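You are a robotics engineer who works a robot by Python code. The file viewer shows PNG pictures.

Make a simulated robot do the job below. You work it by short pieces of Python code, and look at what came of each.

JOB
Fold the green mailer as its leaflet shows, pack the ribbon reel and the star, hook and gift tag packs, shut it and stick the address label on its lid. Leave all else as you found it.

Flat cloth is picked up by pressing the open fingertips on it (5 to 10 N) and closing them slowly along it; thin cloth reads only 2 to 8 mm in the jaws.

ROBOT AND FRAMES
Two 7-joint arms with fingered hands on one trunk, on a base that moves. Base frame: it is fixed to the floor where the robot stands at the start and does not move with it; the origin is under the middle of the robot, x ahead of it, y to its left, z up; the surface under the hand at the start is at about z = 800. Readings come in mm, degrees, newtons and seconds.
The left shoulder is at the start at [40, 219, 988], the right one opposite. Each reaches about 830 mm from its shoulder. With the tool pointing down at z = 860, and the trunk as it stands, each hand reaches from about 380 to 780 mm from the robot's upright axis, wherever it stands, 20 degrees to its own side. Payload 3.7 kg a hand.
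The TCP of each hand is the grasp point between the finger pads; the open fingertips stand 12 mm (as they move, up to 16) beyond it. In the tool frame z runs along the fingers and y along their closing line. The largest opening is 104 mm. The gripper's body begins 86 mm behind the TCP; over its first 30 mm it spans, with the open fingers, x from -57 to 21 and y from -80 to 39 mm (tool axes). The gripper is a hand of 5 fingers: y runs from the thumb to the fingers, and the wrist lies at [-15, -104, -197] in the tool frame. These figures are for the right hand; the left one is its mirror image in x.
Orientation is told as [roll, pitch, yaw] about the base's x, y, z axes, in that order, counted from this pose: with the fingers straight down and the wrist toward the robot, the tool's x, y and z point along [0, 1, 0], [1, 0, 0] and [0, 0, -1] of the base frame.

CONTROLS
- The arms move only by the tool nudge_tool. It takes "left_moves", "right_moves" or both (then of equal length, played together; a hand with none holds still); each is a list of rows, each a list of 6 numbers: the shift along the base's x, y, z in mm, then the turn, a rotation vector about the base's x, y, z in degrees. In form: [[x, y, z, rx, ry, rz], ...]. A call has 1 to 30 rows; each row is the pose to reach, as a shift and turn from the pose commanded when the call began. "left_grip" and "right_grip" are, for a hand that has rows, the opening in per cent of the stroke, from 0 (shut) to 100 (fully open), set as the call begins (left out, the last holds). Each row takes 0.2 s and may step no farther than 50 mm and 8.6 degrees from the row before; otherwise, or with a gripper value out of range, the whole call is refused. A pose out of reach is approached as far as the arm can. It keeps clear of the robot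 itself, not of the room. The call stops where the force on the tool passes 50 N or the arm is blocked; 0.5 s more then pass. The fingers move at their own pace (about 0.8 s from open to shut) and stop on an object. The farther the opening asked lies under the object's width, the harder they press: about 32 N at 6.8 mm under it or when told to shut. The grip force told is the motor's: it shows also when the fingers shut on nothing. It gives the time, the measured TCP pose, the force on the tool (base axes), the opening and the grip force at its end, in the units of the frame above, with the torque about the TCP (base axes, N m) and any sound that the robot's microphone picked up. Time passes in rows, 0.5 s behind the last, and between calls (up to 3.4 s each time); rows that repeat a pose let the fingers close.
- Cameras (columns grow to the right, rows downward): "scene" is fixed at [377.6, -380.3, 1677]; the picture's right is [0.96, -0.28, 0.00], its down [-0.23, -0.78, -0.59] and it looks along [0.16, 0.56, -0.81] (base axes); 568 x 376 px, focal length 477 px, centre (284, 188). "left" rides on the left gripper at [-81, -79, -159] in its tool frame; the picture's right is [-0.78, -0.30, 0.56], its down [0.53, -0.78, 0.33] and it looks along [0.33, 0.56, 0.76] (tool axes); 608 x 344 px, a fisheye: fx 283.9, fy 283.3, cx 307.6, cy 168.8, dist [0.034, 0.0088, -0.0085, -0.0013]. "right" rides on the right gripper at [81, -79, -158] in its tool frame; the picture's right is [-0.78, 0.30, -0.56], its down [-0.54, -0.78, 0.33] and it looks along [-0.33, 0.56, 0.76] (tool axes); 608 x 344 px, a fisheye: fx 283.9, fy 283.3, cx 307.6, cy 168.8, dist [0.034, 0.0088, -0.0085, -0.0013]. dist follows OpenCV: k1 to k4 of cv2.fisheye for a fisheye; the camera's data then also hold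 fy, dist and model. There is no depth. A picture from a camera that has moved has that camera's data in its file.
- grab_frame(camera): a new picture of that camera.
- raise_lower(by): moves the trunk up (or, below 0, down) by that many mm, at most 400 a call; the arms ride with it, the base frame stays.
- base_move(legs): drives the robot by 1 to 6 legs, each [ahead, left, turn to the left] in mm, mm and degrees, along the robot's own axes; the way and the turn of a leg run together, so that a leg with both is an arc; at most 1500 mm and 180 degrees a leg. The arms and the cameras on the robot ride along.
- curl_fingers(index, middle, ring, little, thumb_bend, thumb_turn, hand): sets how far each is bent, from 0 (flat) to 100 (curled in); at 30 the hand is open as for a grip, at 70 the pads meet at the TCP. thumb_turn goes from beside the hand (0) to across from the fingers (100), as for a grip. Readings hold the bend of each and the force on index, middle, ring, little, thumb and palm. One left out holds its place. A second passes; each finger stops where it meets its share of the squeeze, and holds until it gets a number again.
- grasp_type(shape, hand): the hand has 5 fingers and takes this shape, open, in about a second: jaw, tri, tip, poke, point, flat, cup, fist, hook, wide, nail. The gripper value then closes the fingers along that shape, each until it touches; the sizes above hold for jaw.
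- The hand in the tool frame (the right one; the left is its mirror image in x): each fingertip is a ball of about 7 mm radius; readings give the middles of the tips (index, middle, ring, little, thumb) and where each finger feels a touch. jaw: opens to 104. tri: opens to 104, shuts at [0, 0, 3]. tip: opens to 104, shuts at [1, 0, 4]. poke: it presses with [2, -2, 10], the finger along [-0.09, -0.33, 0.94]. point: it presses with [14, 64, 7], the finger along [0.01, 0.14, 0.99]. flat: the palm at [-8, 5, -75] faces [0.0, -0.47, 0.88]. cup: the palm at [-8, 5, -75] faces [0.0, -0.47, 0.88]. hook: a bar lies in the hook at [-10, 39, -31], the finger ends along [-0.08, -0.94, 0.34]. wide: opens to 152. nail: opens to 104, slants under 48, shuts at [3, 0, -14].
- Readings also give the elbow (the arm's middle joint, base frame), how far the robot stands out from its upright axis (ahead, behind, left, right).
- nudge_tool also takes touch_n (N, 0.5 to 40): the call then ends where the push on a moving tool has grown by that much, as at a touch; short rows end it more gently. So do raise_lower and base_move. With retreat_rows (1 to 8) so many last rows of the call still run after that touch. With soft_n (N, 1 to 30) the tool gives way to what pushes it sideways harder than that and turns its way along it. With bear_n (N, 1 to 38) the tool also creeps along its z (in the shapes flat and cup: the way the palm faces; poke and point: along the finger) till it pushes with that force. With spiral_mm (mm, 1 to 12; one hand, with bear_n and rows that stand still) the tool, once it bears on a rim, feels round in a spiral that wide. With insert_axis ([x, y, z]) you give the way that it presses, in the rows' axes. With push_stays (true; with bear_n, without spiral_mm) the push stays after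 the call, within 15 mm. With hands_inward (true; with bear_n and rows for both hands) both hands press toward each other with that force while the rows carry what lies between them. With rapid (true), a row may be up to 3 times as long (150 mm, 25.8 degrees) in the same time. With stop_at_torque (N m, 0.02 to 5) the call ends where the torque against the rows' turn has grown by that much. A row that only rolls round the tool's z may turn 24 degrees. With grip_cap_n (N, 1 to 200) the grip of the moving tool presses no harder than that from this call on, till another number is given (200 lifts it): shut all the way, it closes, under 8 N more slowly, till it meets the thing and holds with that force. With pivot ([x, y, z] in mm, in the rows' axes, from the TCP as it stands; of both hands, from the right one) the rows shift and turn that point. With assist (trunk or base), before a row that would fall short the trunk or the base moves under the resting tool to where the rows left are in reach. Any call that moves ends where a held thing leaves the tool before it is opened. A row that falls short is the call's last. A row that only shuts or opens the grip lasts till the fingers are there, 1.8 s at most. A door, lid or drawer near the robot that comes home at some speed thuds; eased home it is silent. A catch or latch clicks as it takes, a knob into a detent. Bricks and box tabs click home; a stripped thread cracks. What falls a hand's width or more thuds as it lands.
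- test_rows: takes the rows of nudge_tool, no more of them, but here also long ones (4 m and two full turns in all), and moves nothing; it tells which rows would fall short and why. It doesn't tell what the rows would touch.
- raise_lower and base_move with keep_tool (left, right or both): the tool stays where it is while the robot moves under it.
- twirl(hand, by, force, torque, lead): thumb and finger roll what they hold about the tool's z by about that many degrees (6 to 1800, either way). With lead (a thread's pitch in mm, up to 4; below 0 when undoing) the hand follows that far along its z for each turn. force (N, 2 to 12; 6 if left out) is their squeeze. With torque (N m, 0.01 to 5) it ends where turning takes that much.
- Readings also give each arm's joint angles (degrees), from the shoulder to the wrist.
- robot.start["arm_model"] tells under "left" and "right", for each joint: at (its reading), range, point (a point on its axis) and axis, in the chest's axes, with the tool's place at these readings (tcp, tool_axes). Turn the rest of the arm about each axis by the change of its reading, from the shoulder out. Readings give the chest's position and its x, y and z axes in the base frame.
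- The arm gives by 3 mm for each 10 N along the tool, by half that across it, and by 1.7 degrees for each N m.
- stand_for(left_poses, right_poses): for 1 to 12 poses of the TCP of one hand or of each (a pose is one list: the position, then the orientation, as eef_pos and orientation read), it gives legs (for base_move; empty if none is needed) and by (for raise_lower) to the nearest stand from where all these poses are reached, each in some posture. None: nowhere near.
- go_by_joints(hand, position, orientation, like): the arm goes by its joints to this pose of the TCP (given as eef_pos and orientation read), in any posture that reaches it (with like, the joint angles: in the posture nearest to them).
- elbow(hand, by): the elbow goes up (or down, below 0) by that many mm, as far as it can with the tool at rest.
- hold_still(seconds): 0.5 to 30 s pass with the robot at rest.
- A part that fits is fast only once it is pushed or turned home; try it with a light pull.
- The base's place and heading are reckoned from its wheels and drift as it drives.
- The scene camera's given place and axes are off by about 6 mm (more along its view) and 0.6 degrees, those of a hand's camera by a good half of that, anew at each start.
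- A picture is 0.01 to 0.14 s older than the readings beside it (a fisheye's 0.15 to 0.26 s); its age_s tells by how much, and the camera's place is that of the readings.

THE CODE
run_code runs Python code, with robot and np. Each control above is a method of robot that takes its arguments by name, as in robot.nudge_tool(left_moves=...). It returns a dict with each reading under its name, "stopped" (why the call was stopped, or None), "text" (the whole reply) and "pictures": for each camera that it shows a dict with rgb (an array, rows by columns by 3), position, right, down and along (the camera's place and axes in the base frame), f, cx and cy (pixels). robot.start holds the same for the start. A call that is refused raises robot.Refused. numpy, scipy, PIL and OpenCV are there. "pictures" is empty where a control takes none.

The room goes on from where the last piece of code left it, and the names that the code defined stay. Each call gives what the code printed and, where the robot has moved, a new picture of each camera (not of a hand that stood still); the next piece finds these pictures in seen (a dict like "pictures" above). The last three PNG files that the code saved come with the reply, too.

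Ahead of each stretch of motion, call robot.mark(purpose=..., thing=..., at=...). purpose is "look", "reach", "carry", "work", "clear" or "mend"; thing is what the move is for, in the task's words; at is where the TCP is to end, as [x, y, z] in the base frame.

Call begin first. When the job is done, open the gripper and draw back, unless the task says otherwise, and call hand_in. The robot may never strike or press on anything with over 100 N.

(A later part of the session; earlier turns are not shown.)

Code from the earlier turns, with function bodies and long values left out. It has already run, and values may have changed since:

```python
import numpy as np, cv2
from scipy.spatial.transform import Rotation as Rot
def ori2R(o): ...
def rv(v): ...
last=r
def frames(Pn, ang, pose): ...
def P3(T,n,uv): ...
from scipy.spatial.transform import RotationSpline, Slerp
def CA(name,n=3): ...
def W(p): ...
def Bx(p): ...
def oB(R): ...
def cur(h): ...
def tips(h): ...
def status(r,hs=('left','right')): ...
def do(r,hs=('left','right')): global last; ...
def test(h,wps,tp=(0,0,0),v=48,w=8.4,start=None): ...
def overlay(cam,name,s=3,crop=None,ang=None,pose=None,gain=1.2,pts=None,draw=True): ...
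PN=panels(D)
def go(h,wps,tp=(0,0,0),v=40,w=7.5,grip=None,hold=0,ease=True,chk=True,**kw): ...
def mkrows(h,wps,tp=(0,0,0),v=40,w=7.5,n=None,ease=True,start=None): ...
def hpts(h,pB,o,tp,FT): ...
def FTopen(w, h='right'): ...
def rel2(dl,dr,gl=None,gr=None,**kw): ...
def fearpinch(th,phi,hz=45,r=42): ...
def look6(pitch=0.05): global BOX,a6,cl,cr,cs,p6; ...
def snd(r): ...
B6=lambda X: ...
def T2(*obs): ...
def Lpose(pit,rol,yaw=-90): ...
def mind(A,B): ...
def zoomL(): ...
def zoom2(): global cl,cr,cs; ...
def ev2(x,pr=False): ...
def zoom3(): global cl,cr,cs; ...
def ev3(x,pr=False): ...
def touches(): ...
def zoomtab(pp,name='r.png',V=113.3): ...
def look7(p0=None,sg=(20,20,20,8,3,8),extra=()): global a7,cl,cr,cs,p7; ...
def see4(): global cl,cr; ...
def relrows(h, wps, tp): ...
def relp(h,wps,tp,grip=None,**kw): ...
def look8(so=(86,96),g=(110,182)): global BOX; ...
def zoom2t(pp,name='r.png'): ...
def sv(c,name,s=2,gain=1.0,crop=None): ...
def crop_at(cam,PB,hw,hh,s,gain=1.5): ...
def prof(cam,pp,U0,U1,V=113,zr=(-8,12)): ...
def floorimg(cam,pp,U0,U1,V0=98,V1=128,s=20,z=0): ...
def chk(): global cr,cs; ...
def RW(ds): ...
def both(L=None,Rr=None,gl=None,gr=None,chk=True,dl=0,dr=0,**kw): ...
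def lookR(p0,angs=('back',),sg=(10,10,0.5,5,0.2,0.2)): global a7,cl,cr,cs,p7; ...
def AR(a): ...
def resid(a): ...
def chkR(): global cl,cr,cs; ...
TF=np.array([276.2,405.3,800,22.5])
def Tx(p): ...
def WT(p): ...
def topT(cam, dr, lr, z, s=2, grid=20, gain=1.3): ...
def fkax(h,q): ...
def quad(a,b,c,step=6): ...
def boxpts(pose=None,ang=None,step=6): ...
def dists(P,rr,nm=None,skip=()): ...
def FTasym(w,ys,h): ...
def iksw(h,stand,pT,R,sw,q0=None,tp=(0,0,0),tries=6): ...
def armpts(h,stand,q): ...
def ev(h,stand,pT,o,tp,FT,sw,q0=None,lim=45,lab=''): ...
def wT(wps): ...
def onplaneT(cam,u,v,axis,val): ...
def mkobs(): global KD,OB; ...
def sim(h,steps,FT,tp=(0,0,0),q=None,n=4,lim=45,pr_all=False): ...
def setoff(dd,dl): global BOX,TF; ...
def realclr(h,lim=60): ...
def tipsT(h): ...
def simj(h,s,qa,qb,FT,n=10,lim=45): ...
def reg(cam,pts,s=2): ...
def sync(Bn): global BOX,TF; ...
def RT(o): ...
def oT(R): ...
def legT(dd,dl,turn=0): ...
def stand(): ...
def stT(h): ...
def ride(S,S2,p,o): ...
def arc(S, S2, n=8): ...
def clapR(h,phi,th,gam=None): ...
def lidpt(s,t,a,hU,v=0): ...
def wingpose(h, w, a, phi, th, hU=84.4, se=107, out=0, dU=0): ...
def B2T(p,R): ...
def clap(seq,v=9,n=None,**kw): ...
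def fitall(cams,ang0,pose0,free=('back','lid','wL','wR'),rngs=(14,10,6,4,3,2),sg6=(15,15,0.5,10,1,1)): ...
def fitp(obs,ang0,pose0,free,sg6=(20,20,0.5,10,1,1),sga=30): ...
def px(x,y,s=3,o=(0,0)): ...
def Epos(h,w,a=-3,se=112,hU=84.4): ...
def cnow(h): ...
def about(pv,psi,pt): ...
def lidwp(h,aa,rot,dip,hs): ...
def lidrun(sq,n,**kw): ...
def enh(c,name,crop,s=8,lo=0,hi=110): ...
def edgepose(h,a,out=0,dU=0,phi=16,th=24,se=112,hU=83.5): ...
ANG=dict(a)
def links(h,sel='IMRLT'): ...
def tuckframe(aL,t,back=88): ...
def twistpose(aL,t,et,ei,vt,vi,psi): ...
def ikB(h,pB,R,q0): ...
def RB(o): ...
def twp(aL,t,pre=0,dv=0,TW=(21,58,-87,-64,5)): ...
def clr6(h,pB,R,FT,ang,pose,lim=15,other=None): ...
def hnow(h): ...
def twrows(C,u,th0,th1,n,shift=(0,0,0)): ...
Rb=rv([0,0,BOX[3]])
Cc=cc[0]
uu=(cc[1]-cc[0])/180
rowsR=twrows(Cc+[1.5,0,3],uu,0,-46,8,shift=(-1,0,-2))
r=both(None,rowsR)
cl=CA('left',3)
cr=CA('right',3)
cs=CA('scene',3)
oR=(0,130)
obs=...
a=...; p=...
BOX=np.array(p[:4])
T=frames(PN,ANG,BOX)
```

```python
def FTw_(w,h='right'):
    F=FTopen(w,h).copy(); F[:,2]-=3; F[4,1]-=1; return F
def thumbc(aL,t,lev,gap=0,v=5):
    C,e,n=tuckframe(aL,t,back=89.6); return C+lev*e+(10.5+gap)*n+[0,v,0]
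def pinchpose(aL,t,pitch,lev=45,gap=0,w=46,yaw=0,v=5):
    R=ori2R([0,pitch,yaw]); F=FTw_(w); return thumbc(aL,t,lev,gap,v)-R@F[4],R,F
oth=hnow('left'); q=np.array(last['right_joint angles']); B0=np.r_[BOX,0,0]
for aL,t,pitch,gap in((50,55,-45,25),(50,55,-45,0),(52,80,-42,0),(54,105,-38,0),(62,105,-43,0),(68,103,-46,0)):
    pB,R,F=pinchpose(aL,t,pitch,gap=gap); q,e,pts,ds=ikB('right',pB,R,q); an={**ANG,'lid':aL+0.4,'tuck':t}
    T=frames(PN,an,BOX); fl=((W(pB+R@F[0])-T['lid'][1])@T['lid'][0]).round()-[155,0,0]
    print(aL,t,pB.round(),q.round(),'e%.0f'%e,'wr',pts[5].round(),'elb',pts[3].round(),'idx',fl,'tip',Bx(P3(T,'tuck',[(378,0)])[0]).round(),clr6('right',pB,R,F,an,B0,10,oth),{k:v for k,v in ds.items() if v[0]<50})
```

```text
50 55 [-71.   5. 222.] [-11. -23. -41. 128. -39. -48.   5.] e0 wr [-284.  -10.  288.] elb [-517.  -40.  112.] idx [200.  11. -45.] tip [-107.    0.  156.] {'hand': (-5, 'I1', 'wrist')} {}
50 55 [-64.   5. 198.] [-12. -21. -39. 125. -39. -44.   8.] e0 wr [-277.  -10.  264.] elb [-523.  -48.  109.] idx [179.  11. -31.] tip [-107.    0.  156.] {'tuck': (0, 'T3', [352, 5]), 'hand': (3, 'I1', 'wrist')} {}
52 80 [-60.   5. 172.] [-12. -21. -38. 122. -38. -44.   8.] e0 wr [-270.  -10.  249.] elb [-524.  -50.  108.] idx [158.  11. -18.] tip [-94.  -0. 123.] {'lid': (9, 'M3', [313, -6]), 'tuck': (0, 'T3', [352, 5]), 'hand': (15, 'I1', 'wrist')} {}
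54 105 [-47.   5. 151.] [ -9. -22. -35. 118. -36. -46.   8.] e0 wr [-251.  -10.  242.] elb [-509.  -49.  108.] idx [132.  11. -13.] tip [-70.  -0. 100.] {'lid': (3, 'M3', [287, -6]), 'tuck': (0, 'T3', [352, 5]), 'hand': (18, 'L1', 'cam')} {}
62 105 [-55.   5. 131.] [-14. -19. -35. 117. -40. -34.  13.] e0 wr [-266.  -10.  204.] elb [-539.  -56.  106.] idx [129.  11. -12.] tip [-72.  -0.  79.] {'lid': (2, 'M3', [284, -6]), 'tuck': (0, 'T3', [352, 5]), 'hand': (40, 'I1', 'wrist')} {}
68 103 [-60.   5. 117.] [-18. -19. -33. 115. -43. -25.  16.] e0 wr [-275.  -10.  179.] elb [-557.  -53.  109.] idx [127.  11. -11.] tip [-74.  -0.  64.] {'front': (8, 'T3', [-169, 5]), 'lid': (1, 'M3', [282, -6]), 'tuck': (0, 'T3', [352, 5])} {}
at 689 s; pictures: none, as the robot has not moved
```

```python
FTl=np.array(last['left_fingertips']); RLn=ori2R([-24,4,0])
def lthumb(aL,s=26,gap=0,v=15):
    b=np.radians(aL); return np.array([78.3-s*np.sin(b)+(9.5+gap)*np.cos(b),v,77+s*np.cos(b)+(9.5+gap)*np.sin(b)])
pLn=lthumb(51.3,gap=1)-RLn@FTl[4]
print(clr6('left',pLn,RLn,FTl,ANG,B0,12)); qL,e,pts,ds=ikB('left',pLn,RLn,np.array(last['left_joint angles'])); print(qL.round(),e,pts[5].round(),pts[3].round(),{k:v for k,v in ds.items() if v[0]<60})
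oth=hpts('left',pLn,RLn,(0,0,0),FTl)
q=np.array([20,20,-30,110,-40,-40,10.])
for aL,t,pitch,gap in((50,55,-55,22),(50,55,-55,0),(52,80,-48,0),(54,105,-38,0),(62,105,-43,0),(68,103,-47,0)):
    pB,R,F=pinchpose(aL,t,pitch,gap=gap,yaw=12); q,e,pts,ds=ikB('right',pB,R,q); an={**ANG,'lid':aL+0.4,'tuck':t}
    T=frames(PN,an,BOX); fl=((W(pB+F[:3]@R.T)-T['lid'][1])@T['lid'][0]).round()-[155,0,0]
    print(aL,t,pB.round(),q.round(),'e%.0f'%e,'wr',pts[5].round(),'elb',pts[3].round(),'idx',fl.tolist(),clr6('right',pB,R,F,an,B0,10,oth),{k:v for k,v in ds.items() if v[0]<50})
p_,R_=cur('right'); p_=Bx(p_); R_=ori2R(oB(R_)); FT=np.array(last['right_fingertips'])
M=p_+R_@(FT[0]+FT[4])/2; Q=rv([0,22,0]); p1=M+Q@(p_-M); R1=Q@R_
pP,RP,F=pinchpose(49,54,-55,gap=22,yaw=12); sl=Slerp([0,1],Rot.from_matrix([R1,RP])); print('turn',np.degrees(Rot.from_matrix(RP@R1.T).magnitude()))
pathR=[(p1+[0,-8,2],R1),(p1+[-6,-50,4],sl(0.03).as_matrix()),(p1+[-50,-62,25],sl(0.25).as_matrix()),((p1+pP)/2+[-72,-15,35],sl(0.6).as_matrix()),(pP+[-25,-12,8],sl(0.93).as_matrix()),(pP,RP)]
for pB,R in pathR:
    print(pB.round(),[clr6('right',pB,R,FT,{**ANG,'lid':l_,'tuck':54},B0,14,oth) for l_ in (51.7,46)])
test('right',pathR)
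```

```text
{'back': (9, 'R3', [170, 41]), 'lid': (0, 'T3', [181, 15])}
[ 52.  36. -57.  98.  38. -67.  75.] 0.005194497610364519 [-15. 110. 284.] [-159.  362.  240.] {}
50 55 [-75.   8. 223.] [  2.   2. -45. 130. -30. -43.  25.] e0 wr [-288.  -52.  250.] elb [-487. -185.   80.] idx [[210.0, 18.0, -42.0], [207.0, 2.0, -45.0], [208.0, -15.0, -47.0]] {'hand': (41, 'M2', 'cam')} {}
50 55 [-69.   8. 201.] [ -0.   3. -44. 127. -32. -38.  28.] e0 wr [-283.  -52.  229.] elb [-497. -186.   79.] idx [[192.0, 18.0, -30.0], [189.0, 2.0, -32.0], [190.0, -15.0, -35.0]] {'tuck': (0, 'T3', [352, 5]), 'hand': (45, 'M2', 'cam')} {}
52 80 [-63.   9. 174.] [  2.   3. -44. 125. -27. -44.  26.] e0 wr [-272.  -51.  229.] elb [-484. -189.   80.] idx [[166.0, 20.0, -18.0], [163.0, 3.0, -20.0], [164.0, -14.0, -23.0]] {'tuck': (0, 'T3', [352, 5])} {}
54 105 [-48.  10. 151.] [  8.   1. -44. 121. -19. -56.  22.] e0 wr [-244.  -47.  242.] elb [-450. -185.   84.] idx [[134.0, 21.0, -12.0], [131.0, 5.0, -14.0], [132.0, -12.0, -18.0]] {'lid': (2, 'I3', [289, 21]), 'tuck': (0, 'T3', [352, 5])} {}
62 105 [-56.   9. 131.] [  2.   3. -43. 119. -25. -44.  26.] e0 wr [-259.  -49.  204.] elb [-485. -188.   80.] idx [[131.0, 20.0, -11.0], [127.0, 4.0, -12.0], [128.0, -13.0, -16.0]] {'lid': (1, 'I3', [286, 20]), 'tuck': (0, 'T3', [352, 5])} {}
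68 103 [-61.   9. 117.] [ -3.   3. -42. 117. -31. -33.  29.] e0 wr [-269.  -50.  175.] elb [-512. -183.   79.] idx [[130.0, 20.0, -10.0], [127.0, 3.0, -12.0], [127.0, -13.0, -15.0]] {'front': (8, 'T3', [-169, 5]), 'lid': (0, 'I3', [285, 20]), 'tuck': (0, 'T3', [352, 5])} {}
turn 91.87374113016027
[-79. -84. 163.] [{'tuck': (2, 'I3', [362, -69])}, {'tuck': (-6, 'I3', [377, -71])}]
[ -85. -126.  165.] [{'tuck': (8, 'I3', [366, -111])}, {'tuck': (6, 'M3', [367, -113])}]
[-129. -138.  186.] [{}, {}]
[-148.  -49.  229.] [{}, {}]
[-97.  -4. 234.] [{}, {}]
[-72.   8. 226.] [{'hand': (42, 'M2', 'cam')}, {'hand': (42, 'M2', 'cam')}]
right hand would fall short: row 15 (row 15: the arm would meet the other arm; short by 7.0 mm and 2.0 degrees; the last pose is in reach with the trunk moved by -100.0 mm; with assist the robot looks for a place from which the rows are in reach)
right fingertips at the last pose, as now bent (base frame): [[334.0, 401.0, 1044.0], [347.0, 391.0, 1045.0], [358.0, 378.0, 1047.0], [365.0, 362.0, 1057.0], [323.0, 376.0, 1008.0]]
at 689 s; pictures: scene
```

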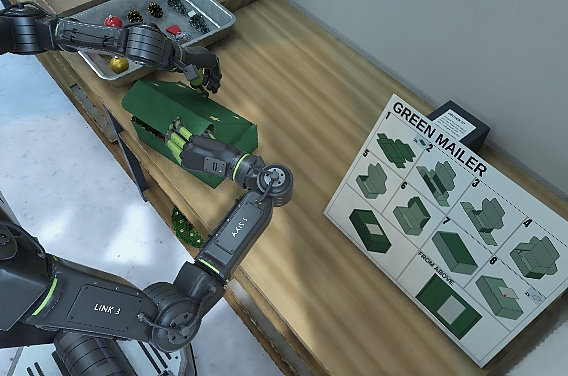

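```python
tl=tips('left')[4]
rowsL=mkrows('left',[(tl+[0.5,-1,0.5],RLn)],FTl[4],v=20,w=4)
rowsR=mkrows('right',[(p1+[0,-3,1],R1)]+pathR[1:3],v=18,w=6)
print(len(rowsL),len(rowsR))
robot.mark(purpose='clear',thing='mailer tuck flap',at=W(pathR[2][0]).round().tolist())
r=both(rowsL,rowsR); touches()
test('right',pathR[3:])
cl=CA('left',3); cr=CA('right',3); cs=CA('scene',3)
overlay(cr,'r.png',2,None,gain=1.4); overlay(cl,'l.png',2,None,gain=1.5); sv(cs,'s.png',4,1.3,(70,0,300,200))
```

```text
8 11
t 691.7 stopped: None | chest z 1198.8 base [-28.9, 145.8, 25.1]
  left tcpB [ 78.9  20.5 102. ] oB [-23.9   3.8   0. ] FB [0.4 0.2 0.5] w 5.1 ff [0.1, 0.0, 0.0, 0.0, 0.7, 0.0] q [ 51  36 -56  98  38 -68  74] elb [-165.  366.  237.]
  right tcpB [-126.2 -137.8  185.5] oB [-65.6 -47.3 122.1] FB [-0.4  0.5 -0.7] w 32.0 ff [0.1, 0.0, 0.0, 0.1, 0.0, 0.0] q [  8  29  -9 101 -51  71  61] elb [-489. -339.  121.]
  >> left_touch [None, None, None, None, [6.6, -11.7, 10.8]]
  >> left joints allow a turn about the tool's z of [140.0, -130.0]
  >> right joints allow a turn about the tool's z of [230.0, -200.0]
left touch [None, None, None, None, [66.4, 22.1, 90.2]]
every row is in reach
right fingertips at the last pose, as now bent (base frame): [[332.0, 399.0, 1046.0], [345.0, 389.0, 1046.0], [356.0, 375.0, 1048.0], [362.0, 359.0, 1057.0], [319.0, 374.0, 1008.0]]
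at 692 s; pictures: scene, right, left, r.png, l.png, s.png
```

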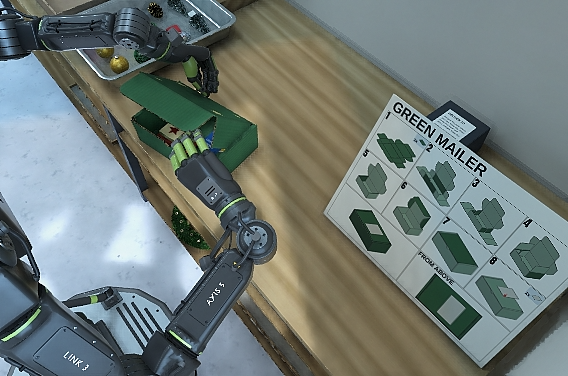

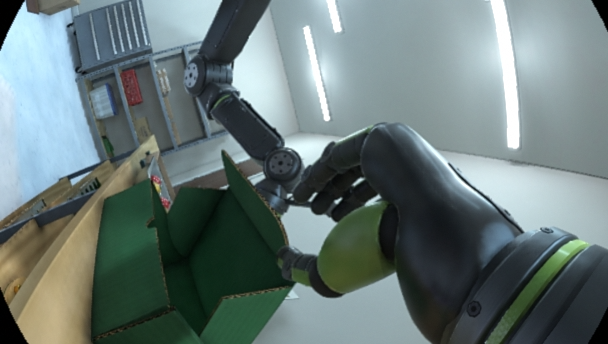

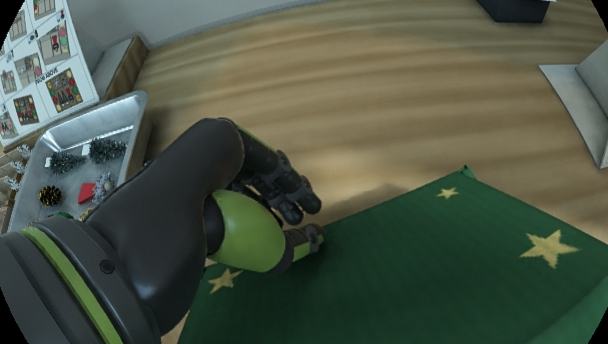

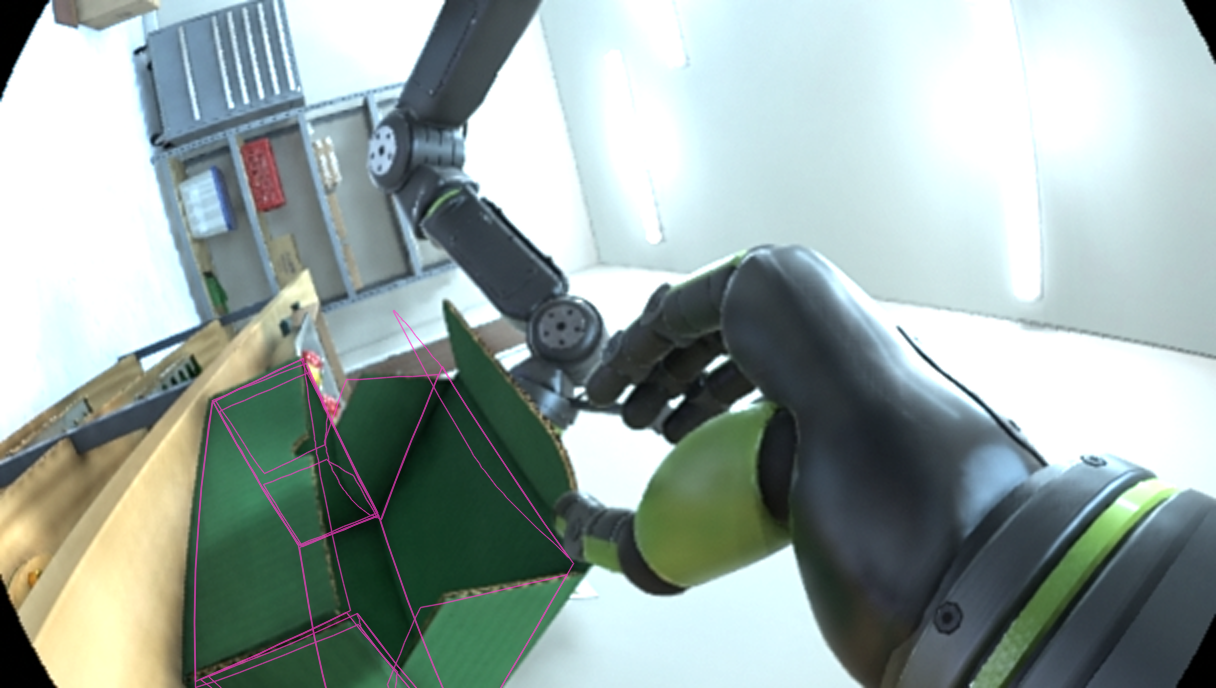

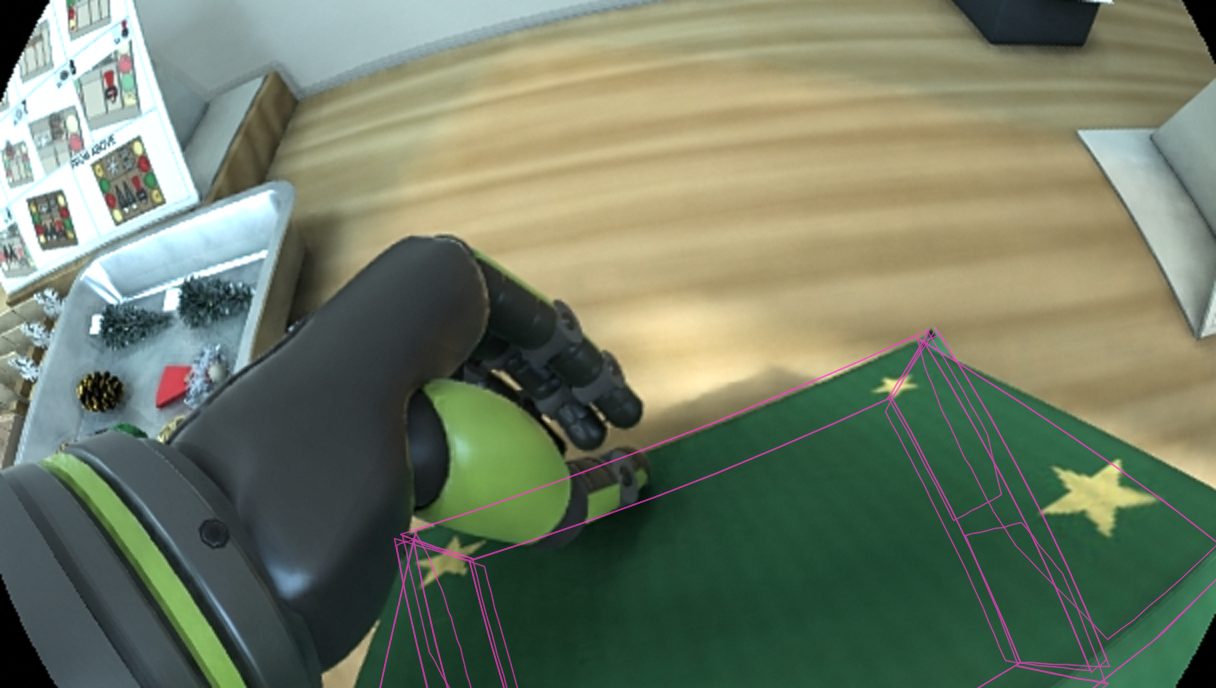

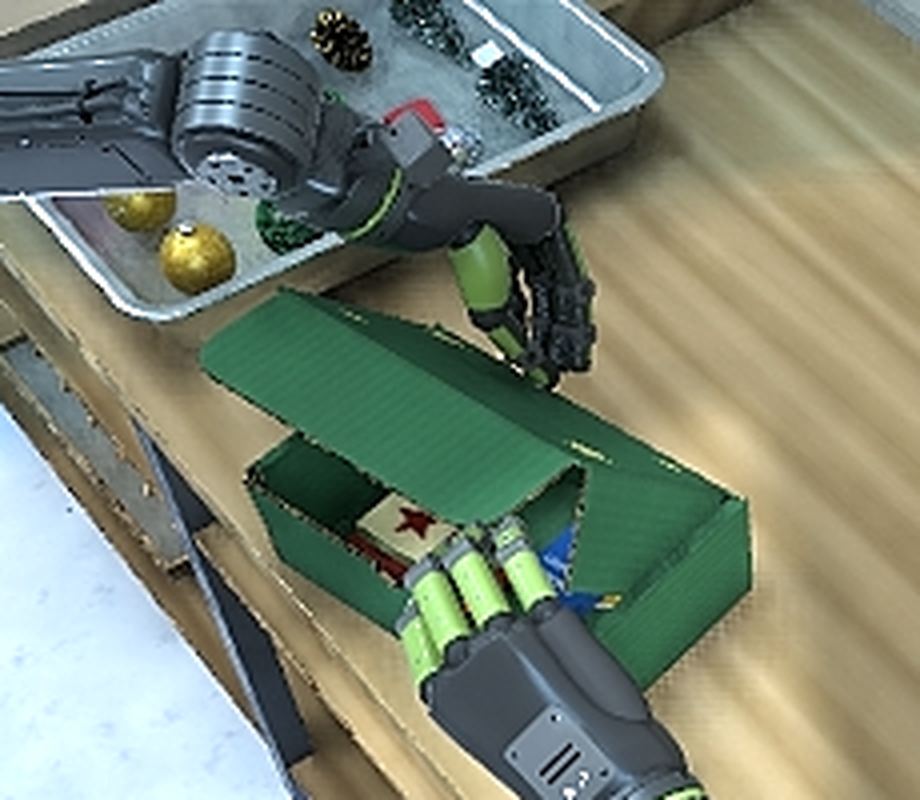

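```python
obs=[(cr,'base',(-80,121),px(213,398,2)),(cr,'front',(-154.6,117),px(305,358,2)),(cr,'soR',(-77.8,-197.5),px(355,617,2)),
(cr,'wR',(276.8,-177.6),px(443,597,2)),(cr,'wL',(299.8,109.8),px(446,378,2)),(cr,'wL',(276.8,177.6),px(355,378,2)),(cr,'tuck',(376,92),px(445,300,2)),(cr,'tuck',(376,-92),px(556,432,2)),
(cl,'soR',(81,-198),px(933,331,2))]
a,p=fitp(obs,{**ANG,'lid':46,'tuck':44},np.r_[BOX,0,0],['lid','tuck'],sg6=(2,2,0.5,1,0.3,0.3))
overlay(cr,'r.png',4,(70,120,330,344),gain=1.5,ang=a,pose=p)
```

```text
dpose [-0.2  1.  -0.2] -0.7 tilt [0.2 0. ] {'lid': 47.4, 'tuck': 39.2} res [-0.5 -0.4 -0.6  0.3  0.3  0.8 -1.  -0.6  2.3  0.5  2.5 -0.4 -0.7 -1.3  0.1 -0.5  0.2 -3.1]
at 692 s; pictures: r.png
```

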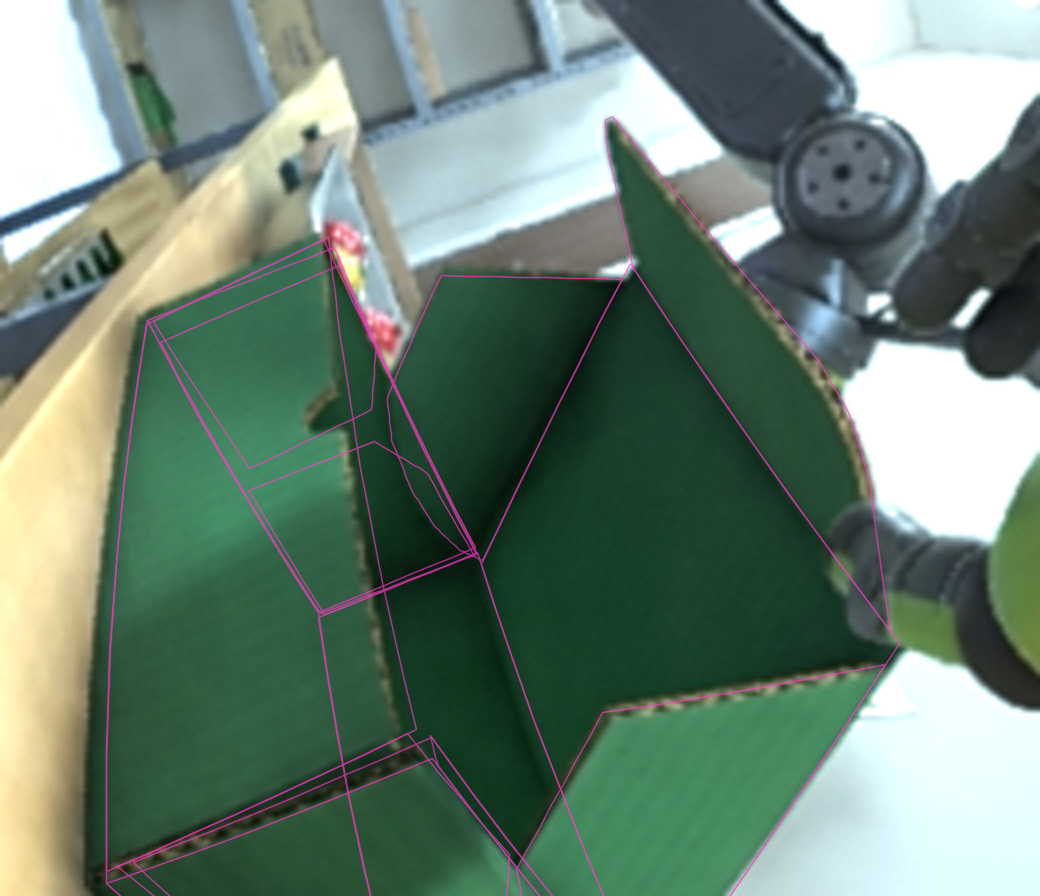

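```python
ANG.update(lid=47.4,tuck=39); BOX=np.r_[W([0,0.7,0]),BOX[3]-0.4]; B0=np.r_[BOX,0,0]
oth=hnow('left'); FT=np.array(last['right_fingertips'])
pP,RP,F=pinchpose(47,39,-55,gap=10,yaw=12,lev=46)
p_,R_=cur('right'); p_=Bx(p_); R_=ori2R(oB(R_)); sl=Slerp([0,1],Rot.from_matrix([R_,RP]))
pathR=[(p_+[-14,25,38],sl(0.3).as_matrix()),(pP+[-42,-55,18],sl(0.72).as_matrix()),(pP+[-6,-8,8],sl(0.97).as_matrix()),(pP,RP)]
for pB,R in pathR: print(pB.round(),clr6('right',pB,R,F,ANG,B0,16,oth))
test('right',pathR)
rowsR=mkrows('right',pathR,v=28,w=7)
rowsL=mkrows('left',[(tips('left')[4]+[-3,-1,5],RLn),(lthumb(47,27,0.5,16),RLn)],np.array(last['left_fingertips'])[4],v=3)
print(len(rowsR),len(rowsL),tips('left')[4],lthumb(47,27,0.5,16))
for x in np.linspace(0,len(rowsR)-1,8).astype(int):
    pw,Rw=cur('right'); pB=Bx(pw+rowsR[x,:3]); R=ori2R(oB(rv(rowsR[x,3:])@Rw)); print(x,clr6('right',pB,R,F,ANG,B0,14,oth))
```

```text
[-139. -114.  223.] {}
[-104.  -47.  251.] {}
[-68.   0. 241.] {'hand': (31, 'M3', 'cam')}
[-62.   8. 233.] {'tuck': (10, 'T3', [353, 5]), 'hand': (27, 'M3', 'cam')}
every row is in reach
right fingertips at the last pose, as now bent (base frame): [[340.0, 407.0, 1052.0], [353.0, 396.0, 1052.0], [363.0, 382.0, 1054.0], [370.0, 366.0, 1063.0], [326.0, 381.0, 1014.0]]
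12 5 [ 68.   19.1 100.4] [ 65.4  16.  102.7]
0 {}
1 {}
3 {}
4 {}
6 {}
7 {}
9 {'hand': (47, 'M3', 'cam')}
11 {'tuck': (10, 'T3', [353, 5]), 'hand': (27, 'M3', 'cam')}
at 692 s; pictures: scene
```

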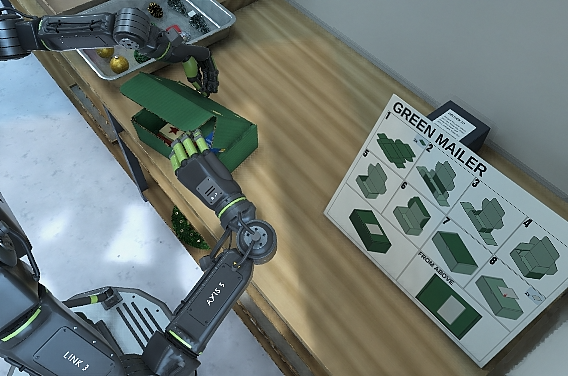

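```python
robot.mark(purpose='reach',thing='mailer tuck flap',at=W(pP).round().tolist())
r=both(None,rowsR,gr=30)
robot.mark(purpose='work',thing='mailer (hold it down at the hinge)',at=np.round(last['left_eef_pos']).tolist())
r=do(robot.nudge_tool(left_moves=[[0,0,0,0,0,0]]*4,bear_n=4,push_stays=True)); touches()
print(np.array(last['right_fingertips']).round(1),F.round(1))
cl=CA('left',3); cr=CA('right',3); cs=CA('scene',3)
overlay(cr,'r.png',2,None,gain=1.4); overlay(cl,'l.png',2,None,gain=1.5); sv(cs,'s.png',4,1.3,(70,0,300,200))
```

```text
t 695.8 stopped: None | chest z 1199.0 base [-28.9, 145.9, 25.1]
  right tcpB [-62.8   9.  232. ] oB [ -0.3 -54.9  12.6] FB [ 0.1  0.4 -0.6] w 43.8 ff [0.0, 0.1, 0.0, 0.1, 0.1, 0.0] q [ 24  16 -61 129 -36 -58  52] elb [-397. -281.  116.]
  >> left_touch [None, None, None, None, [6.5, -12.8, 11.6]]
  >> right joints allow a turn about the tool's z of [40.0, -160.0]
t 697.0 stopped: None | chest z 1199.0 base [-28.9, 145.9, 25.1]
  left tcpB [ 78.8  20.5 101.2] oB [-24.    3.7   0.4] FB [1.8 0.9 3.3] w 4.5 ff [0.0, 0.0, 0.0, 0.0, 3.0, 0.1] q [ 51  36 -57  98  38 -68  74] elb [-163.  362.  240.]
  right tcpB [-62.9   9.2 231.9] oB [ -0.3 -54.9  12.6] FB [ 0.7 -0.6 -0.3] w 43.8 ff [0.0, 0.0, 0.0, 0.0, 0.0, 0.0] q [ 24  16 -61 129 -36 -58  52] elb [-397. -281.  116.]
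  >> left_mean force [0.89, 0.81, 2.32]
  >> left_still pressing with 4
  >> left_touch [None, None, None, None, [5.9, -10.5, 11.7]]
  >> right_mean force [0.23, -0.06, 0.09]
  >> left joints allow a turn about the tool's z of [140.0, -130.0]
left touch [None, None, None, None, [67.5, 21.1, 88.8]]
[[  5.5  28.9   4.4]
 [-11.1  29.9   4.2]
 [-28.4  29.9   0.1]
 [-43.2  32.1 -12.6]
 [  0.8 -31.    3.5]] [[  6.   30.    4.8]
 [-11.   30.    5.1]
 [-27.5  31.    1. ]
 [-43.   31.  -14.1]
 [  0.  -32.    3.5]]
at 697 s; pictures: scene, right, r.png, l.png, s.png
```

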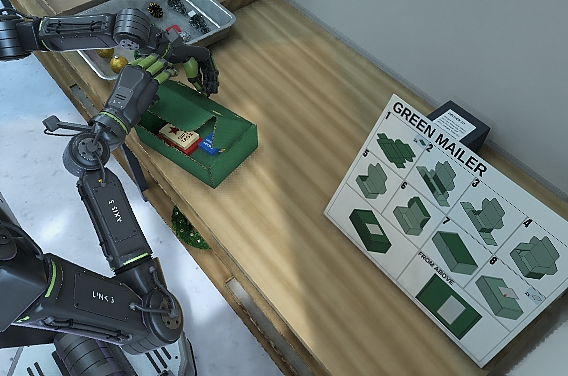

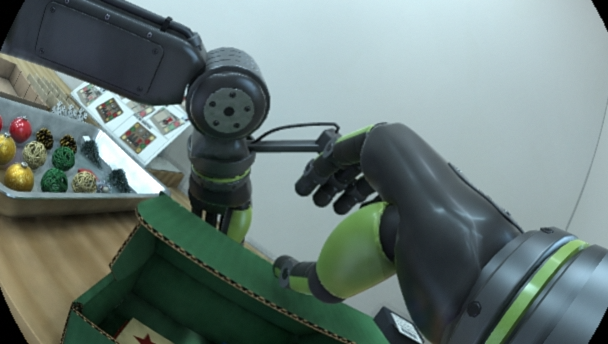

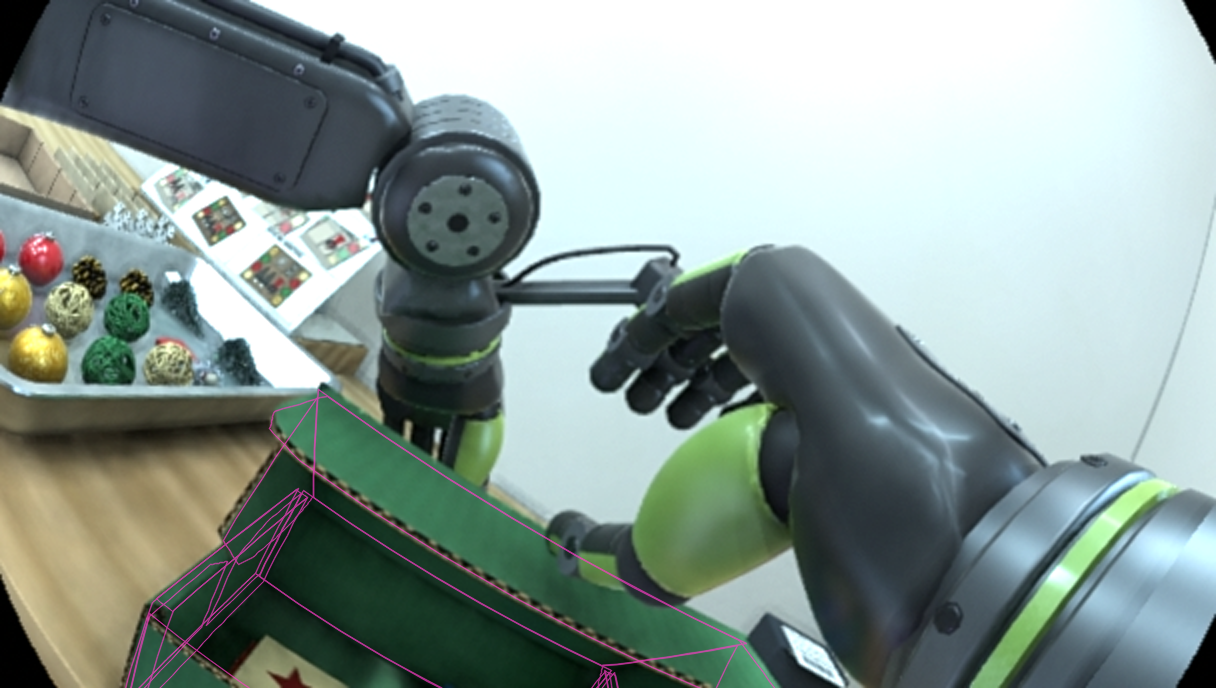

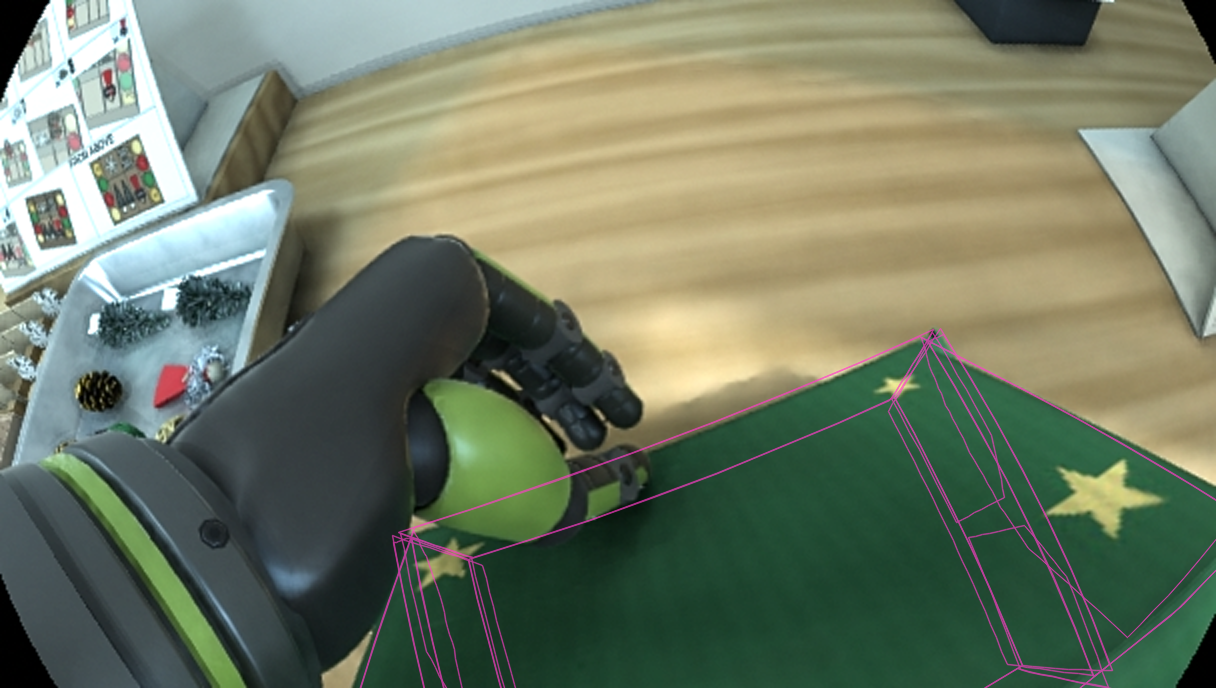

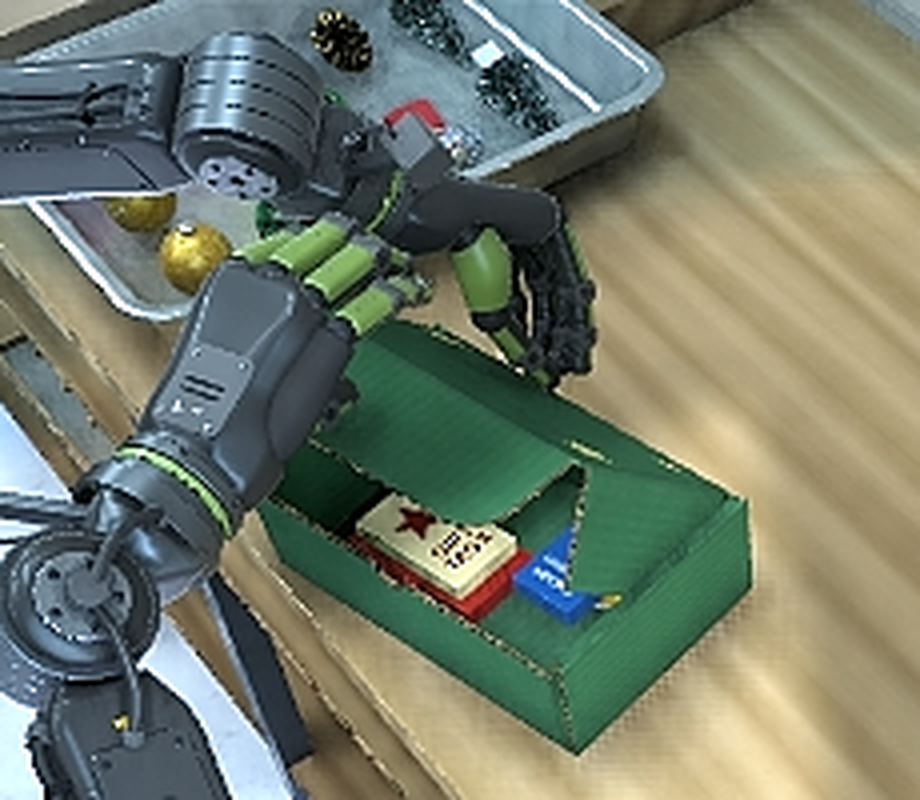

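```python
def pp(aL,t,pitch,lev=46,gap=0): 
    x=pinchpose(aL,t,pitch,lev=lev,gap=gap,yaw=12); return (x[0],x[1])
seq=[pp(47,40,-55),pp(47.5,52,-53),pp(49,66,-50),pp(50.5,82,-46)]
robot.mark(purpose='work',thing='mailer tuck flap',at=W(pp(54,105,-38)[0]).round().tolist())
r=go('right',seq,v=6); status(last,('left',)); touches(); snd(r)
cl=CA('left',3); cr=CA('right',3); cs=CA('scene',3)
an={**ANG,'lid':51,'tuck':82}
overlay(cr,'r.png',2,None,gain=1.4,ang=an); overlay(cl,'l.png',2,None,gain=1.5,ang=an); sv(cs,'s.png',4,1.3,(70,0,300,200))
```

```text
t 699.7 stopped: None | chest z 1198.7 base [-28.9, 145.8, 25.1]
  right tcpB [-63.1   7.6 176.2] oB [ -0.3 -45.9  11.6] FB [-2.2  0.2  2.2] w 46.2 ff [0.0, 0.1, 0.0, 0.0, 3.5, 0.0] q [ 22  16 -62 125 -31 -61  51] elb [-406. -281.  115.]
  >> left_still pressing with 4
  >> left_touch [None, None, None, None, [7.3, -13.2, 10.9]]
  >> right_touch [None, None, None, None, [-1.1, -35.2, 10.9]]
  >> right joints allow a turn about the tool's z of [40.0, -120.0]
t 699.7 stopped: None | chest z 1198.7 base [-28.9, 145.8, 25.1]
  left tcpB [78.1 18.1 95.5] oB [-24.    3.8   0.3] FB [0.8 0.7 2.3] w 5.7 ff [0.1, 0.0, 0.0, 0.1, 2.3, 0.1] q [ 51  35 -57  97  37 -67  74] elb [-167.  360.  232.]
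  >> left_still pressing with 4
  >> left_touch [None, None, None, None, [7.3, -13.2, 10.9]]
  >> right_touch [None, None, None, None, [-1.1, -35.2, 10.9]]
  >> right joints allow a turn about the tool's z of [40.0, -120.0]
left touch [None, None, None, None, [64.0, 20.3, 83.4]]
right touch [None, None, None, None, [-79.2, 3.1, 143.3]]
SOUND: [] []
at 700 s; pictures: scene, right, left, r.png, l.png, s.png
```

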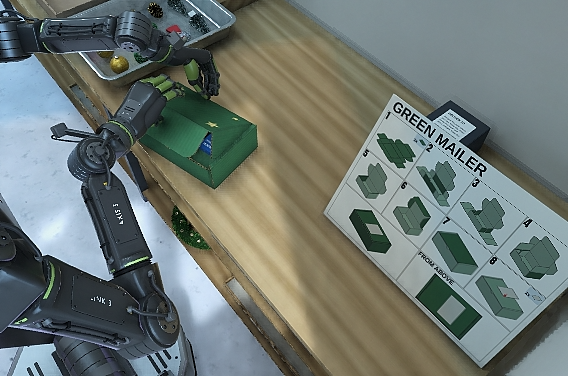

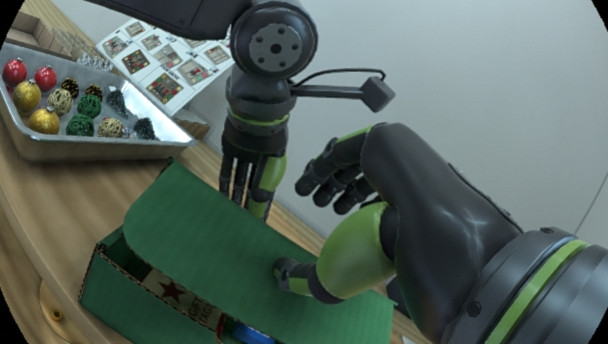

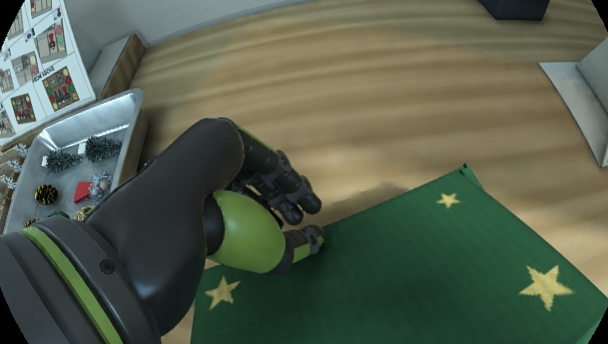

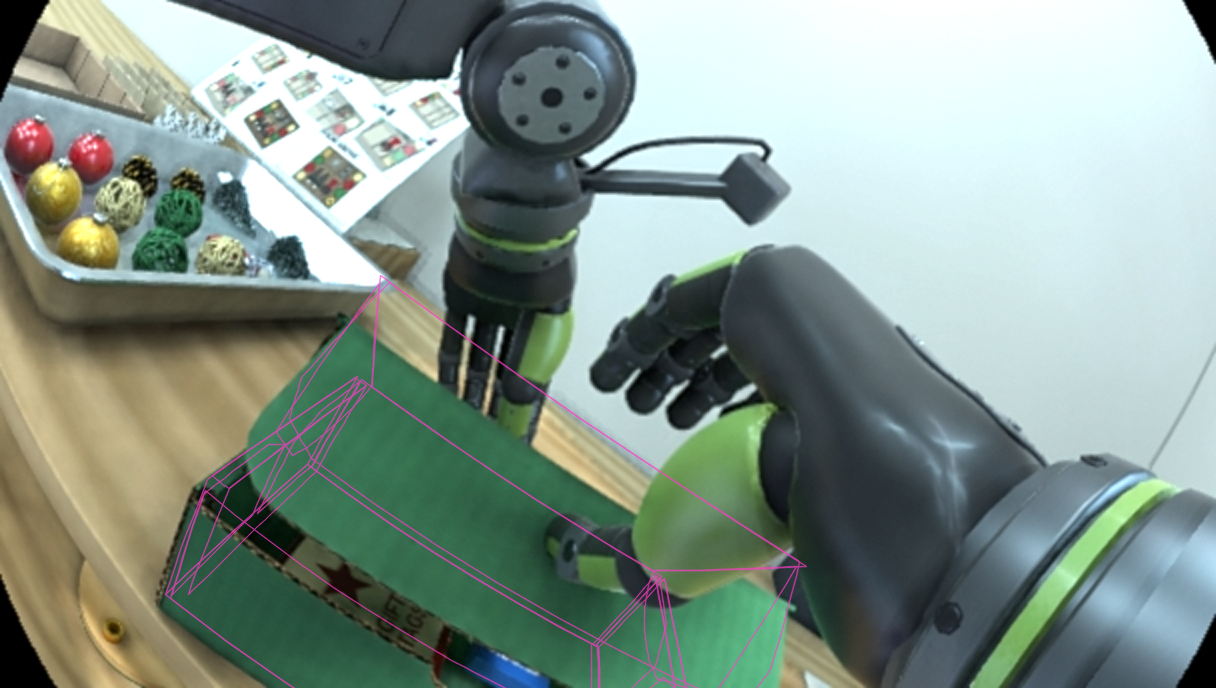

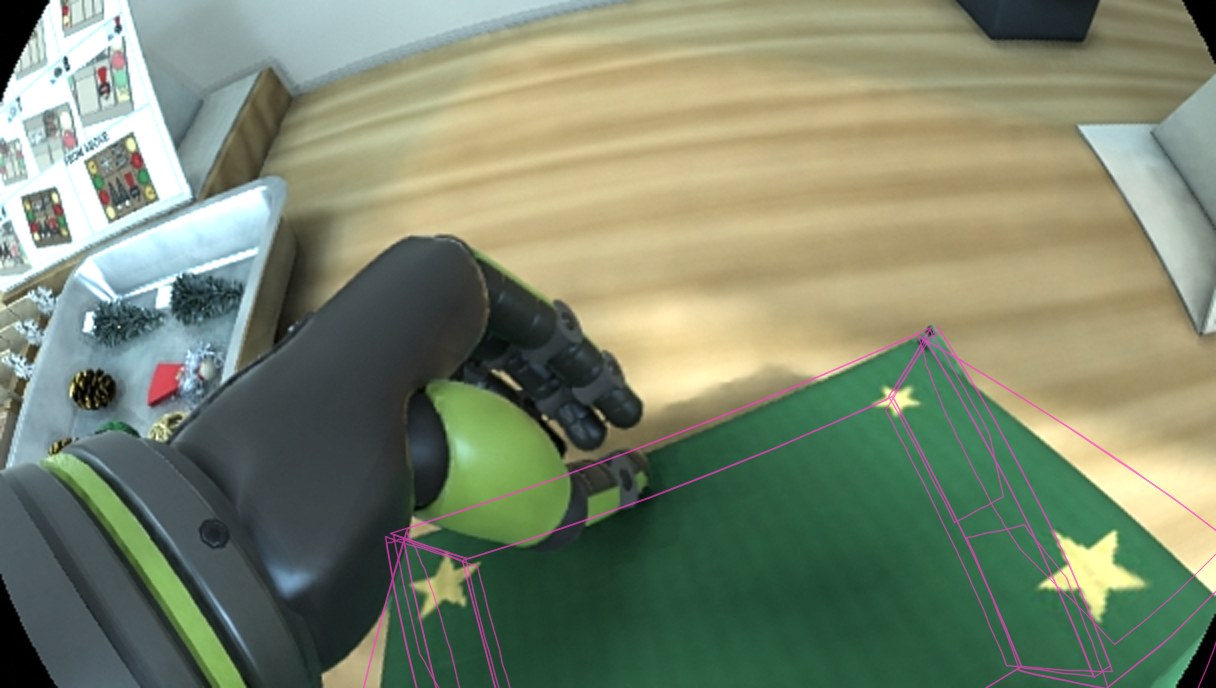

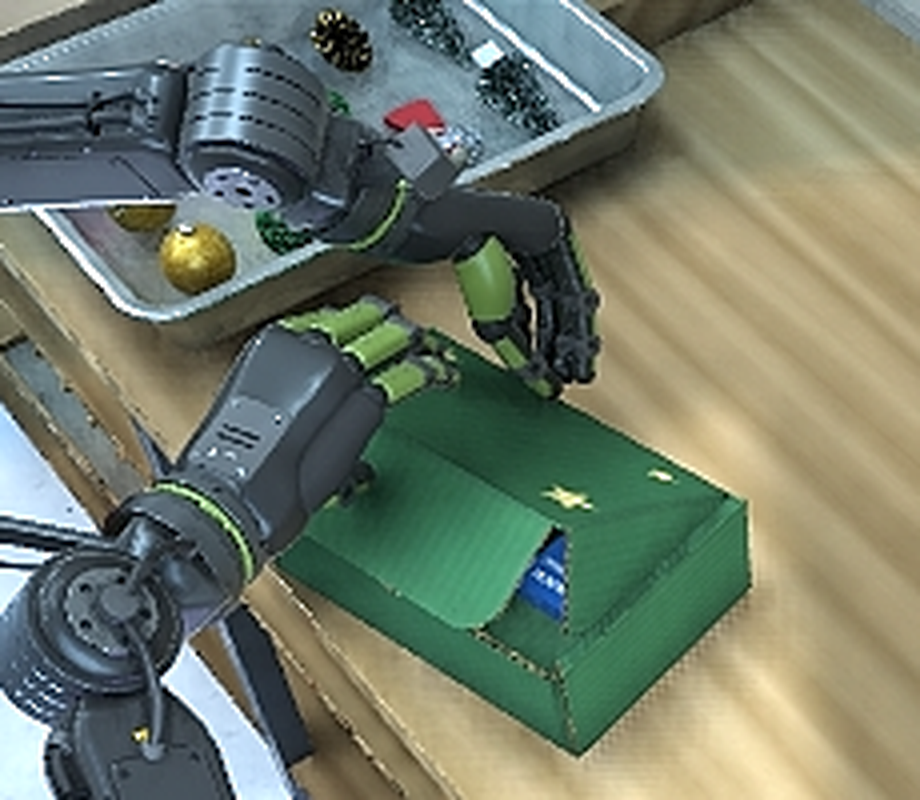

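```python
obs=[(cr,'base',(-80,121),px(160,604,2)),(cr,'front',(-154.6,117),px(196,490,2)),(cr,'lid',(306.8,109.8),px(343,316,2)),(cr,'tuck',(358,105),px(252,425,2)),(cr,'tuck',(378,85),px(262,505,2)),(cr,'lid',(306.8,-109.8),px(794,606,2)),
(cl,'soR',(81,-198),px(931,326,2))]
a,p=fitp(obs,{**ANG,'lid':59,'tuck':62},np.r_[BOX,0,0],['lid','tuck'],sg6=(2,2,0.5,1,0.3,0.3))
overlay(cr,'r.png',4,(70,130,420,344),gain=1.5,ang=a,pose=p); overlay(cl,'l.png',2,None,gain=1.5,ang=a,pose=p)
T=frames(PN,a,p); print(((W(tips('right')[4])-T['tuck'][1])@T['tuck'][0]).round(1)-[306.8,0,0], Bx(P3(T,'tuck',[(306.8,0),(378,0)])).round(),tips('right').round())
print(tips('left').round())
```

```text
dpose [-2.8  1.5 -0. ] 0.27 tilt [-0.  -0.3] {'lid': 58.8, 'tuck': 68.0} res [-2.1 -2.3  0.7  1.9 -3.3 -0.8  0.8 -1.7  1.1  1.2 -2.7  0.8  0.7 -0.7]
[ 26.3   1.4 -12.3] [[ -54.    2.  157.]
 [-111.    2.  114.]] [[-41.  18. 194.]
 [-38.   2. 195.]
 [-37. -16. 198.]
 [-42. -32. 208.]
 [-82.   3. 151.]]
[[88. 11. 94.]
 [88. 26. 86.]
 [88. 43. 84.]
 [89. 63. 89.]
 [67. 18. 93.]]
at 700 s; pictures: r.png, l.png
```

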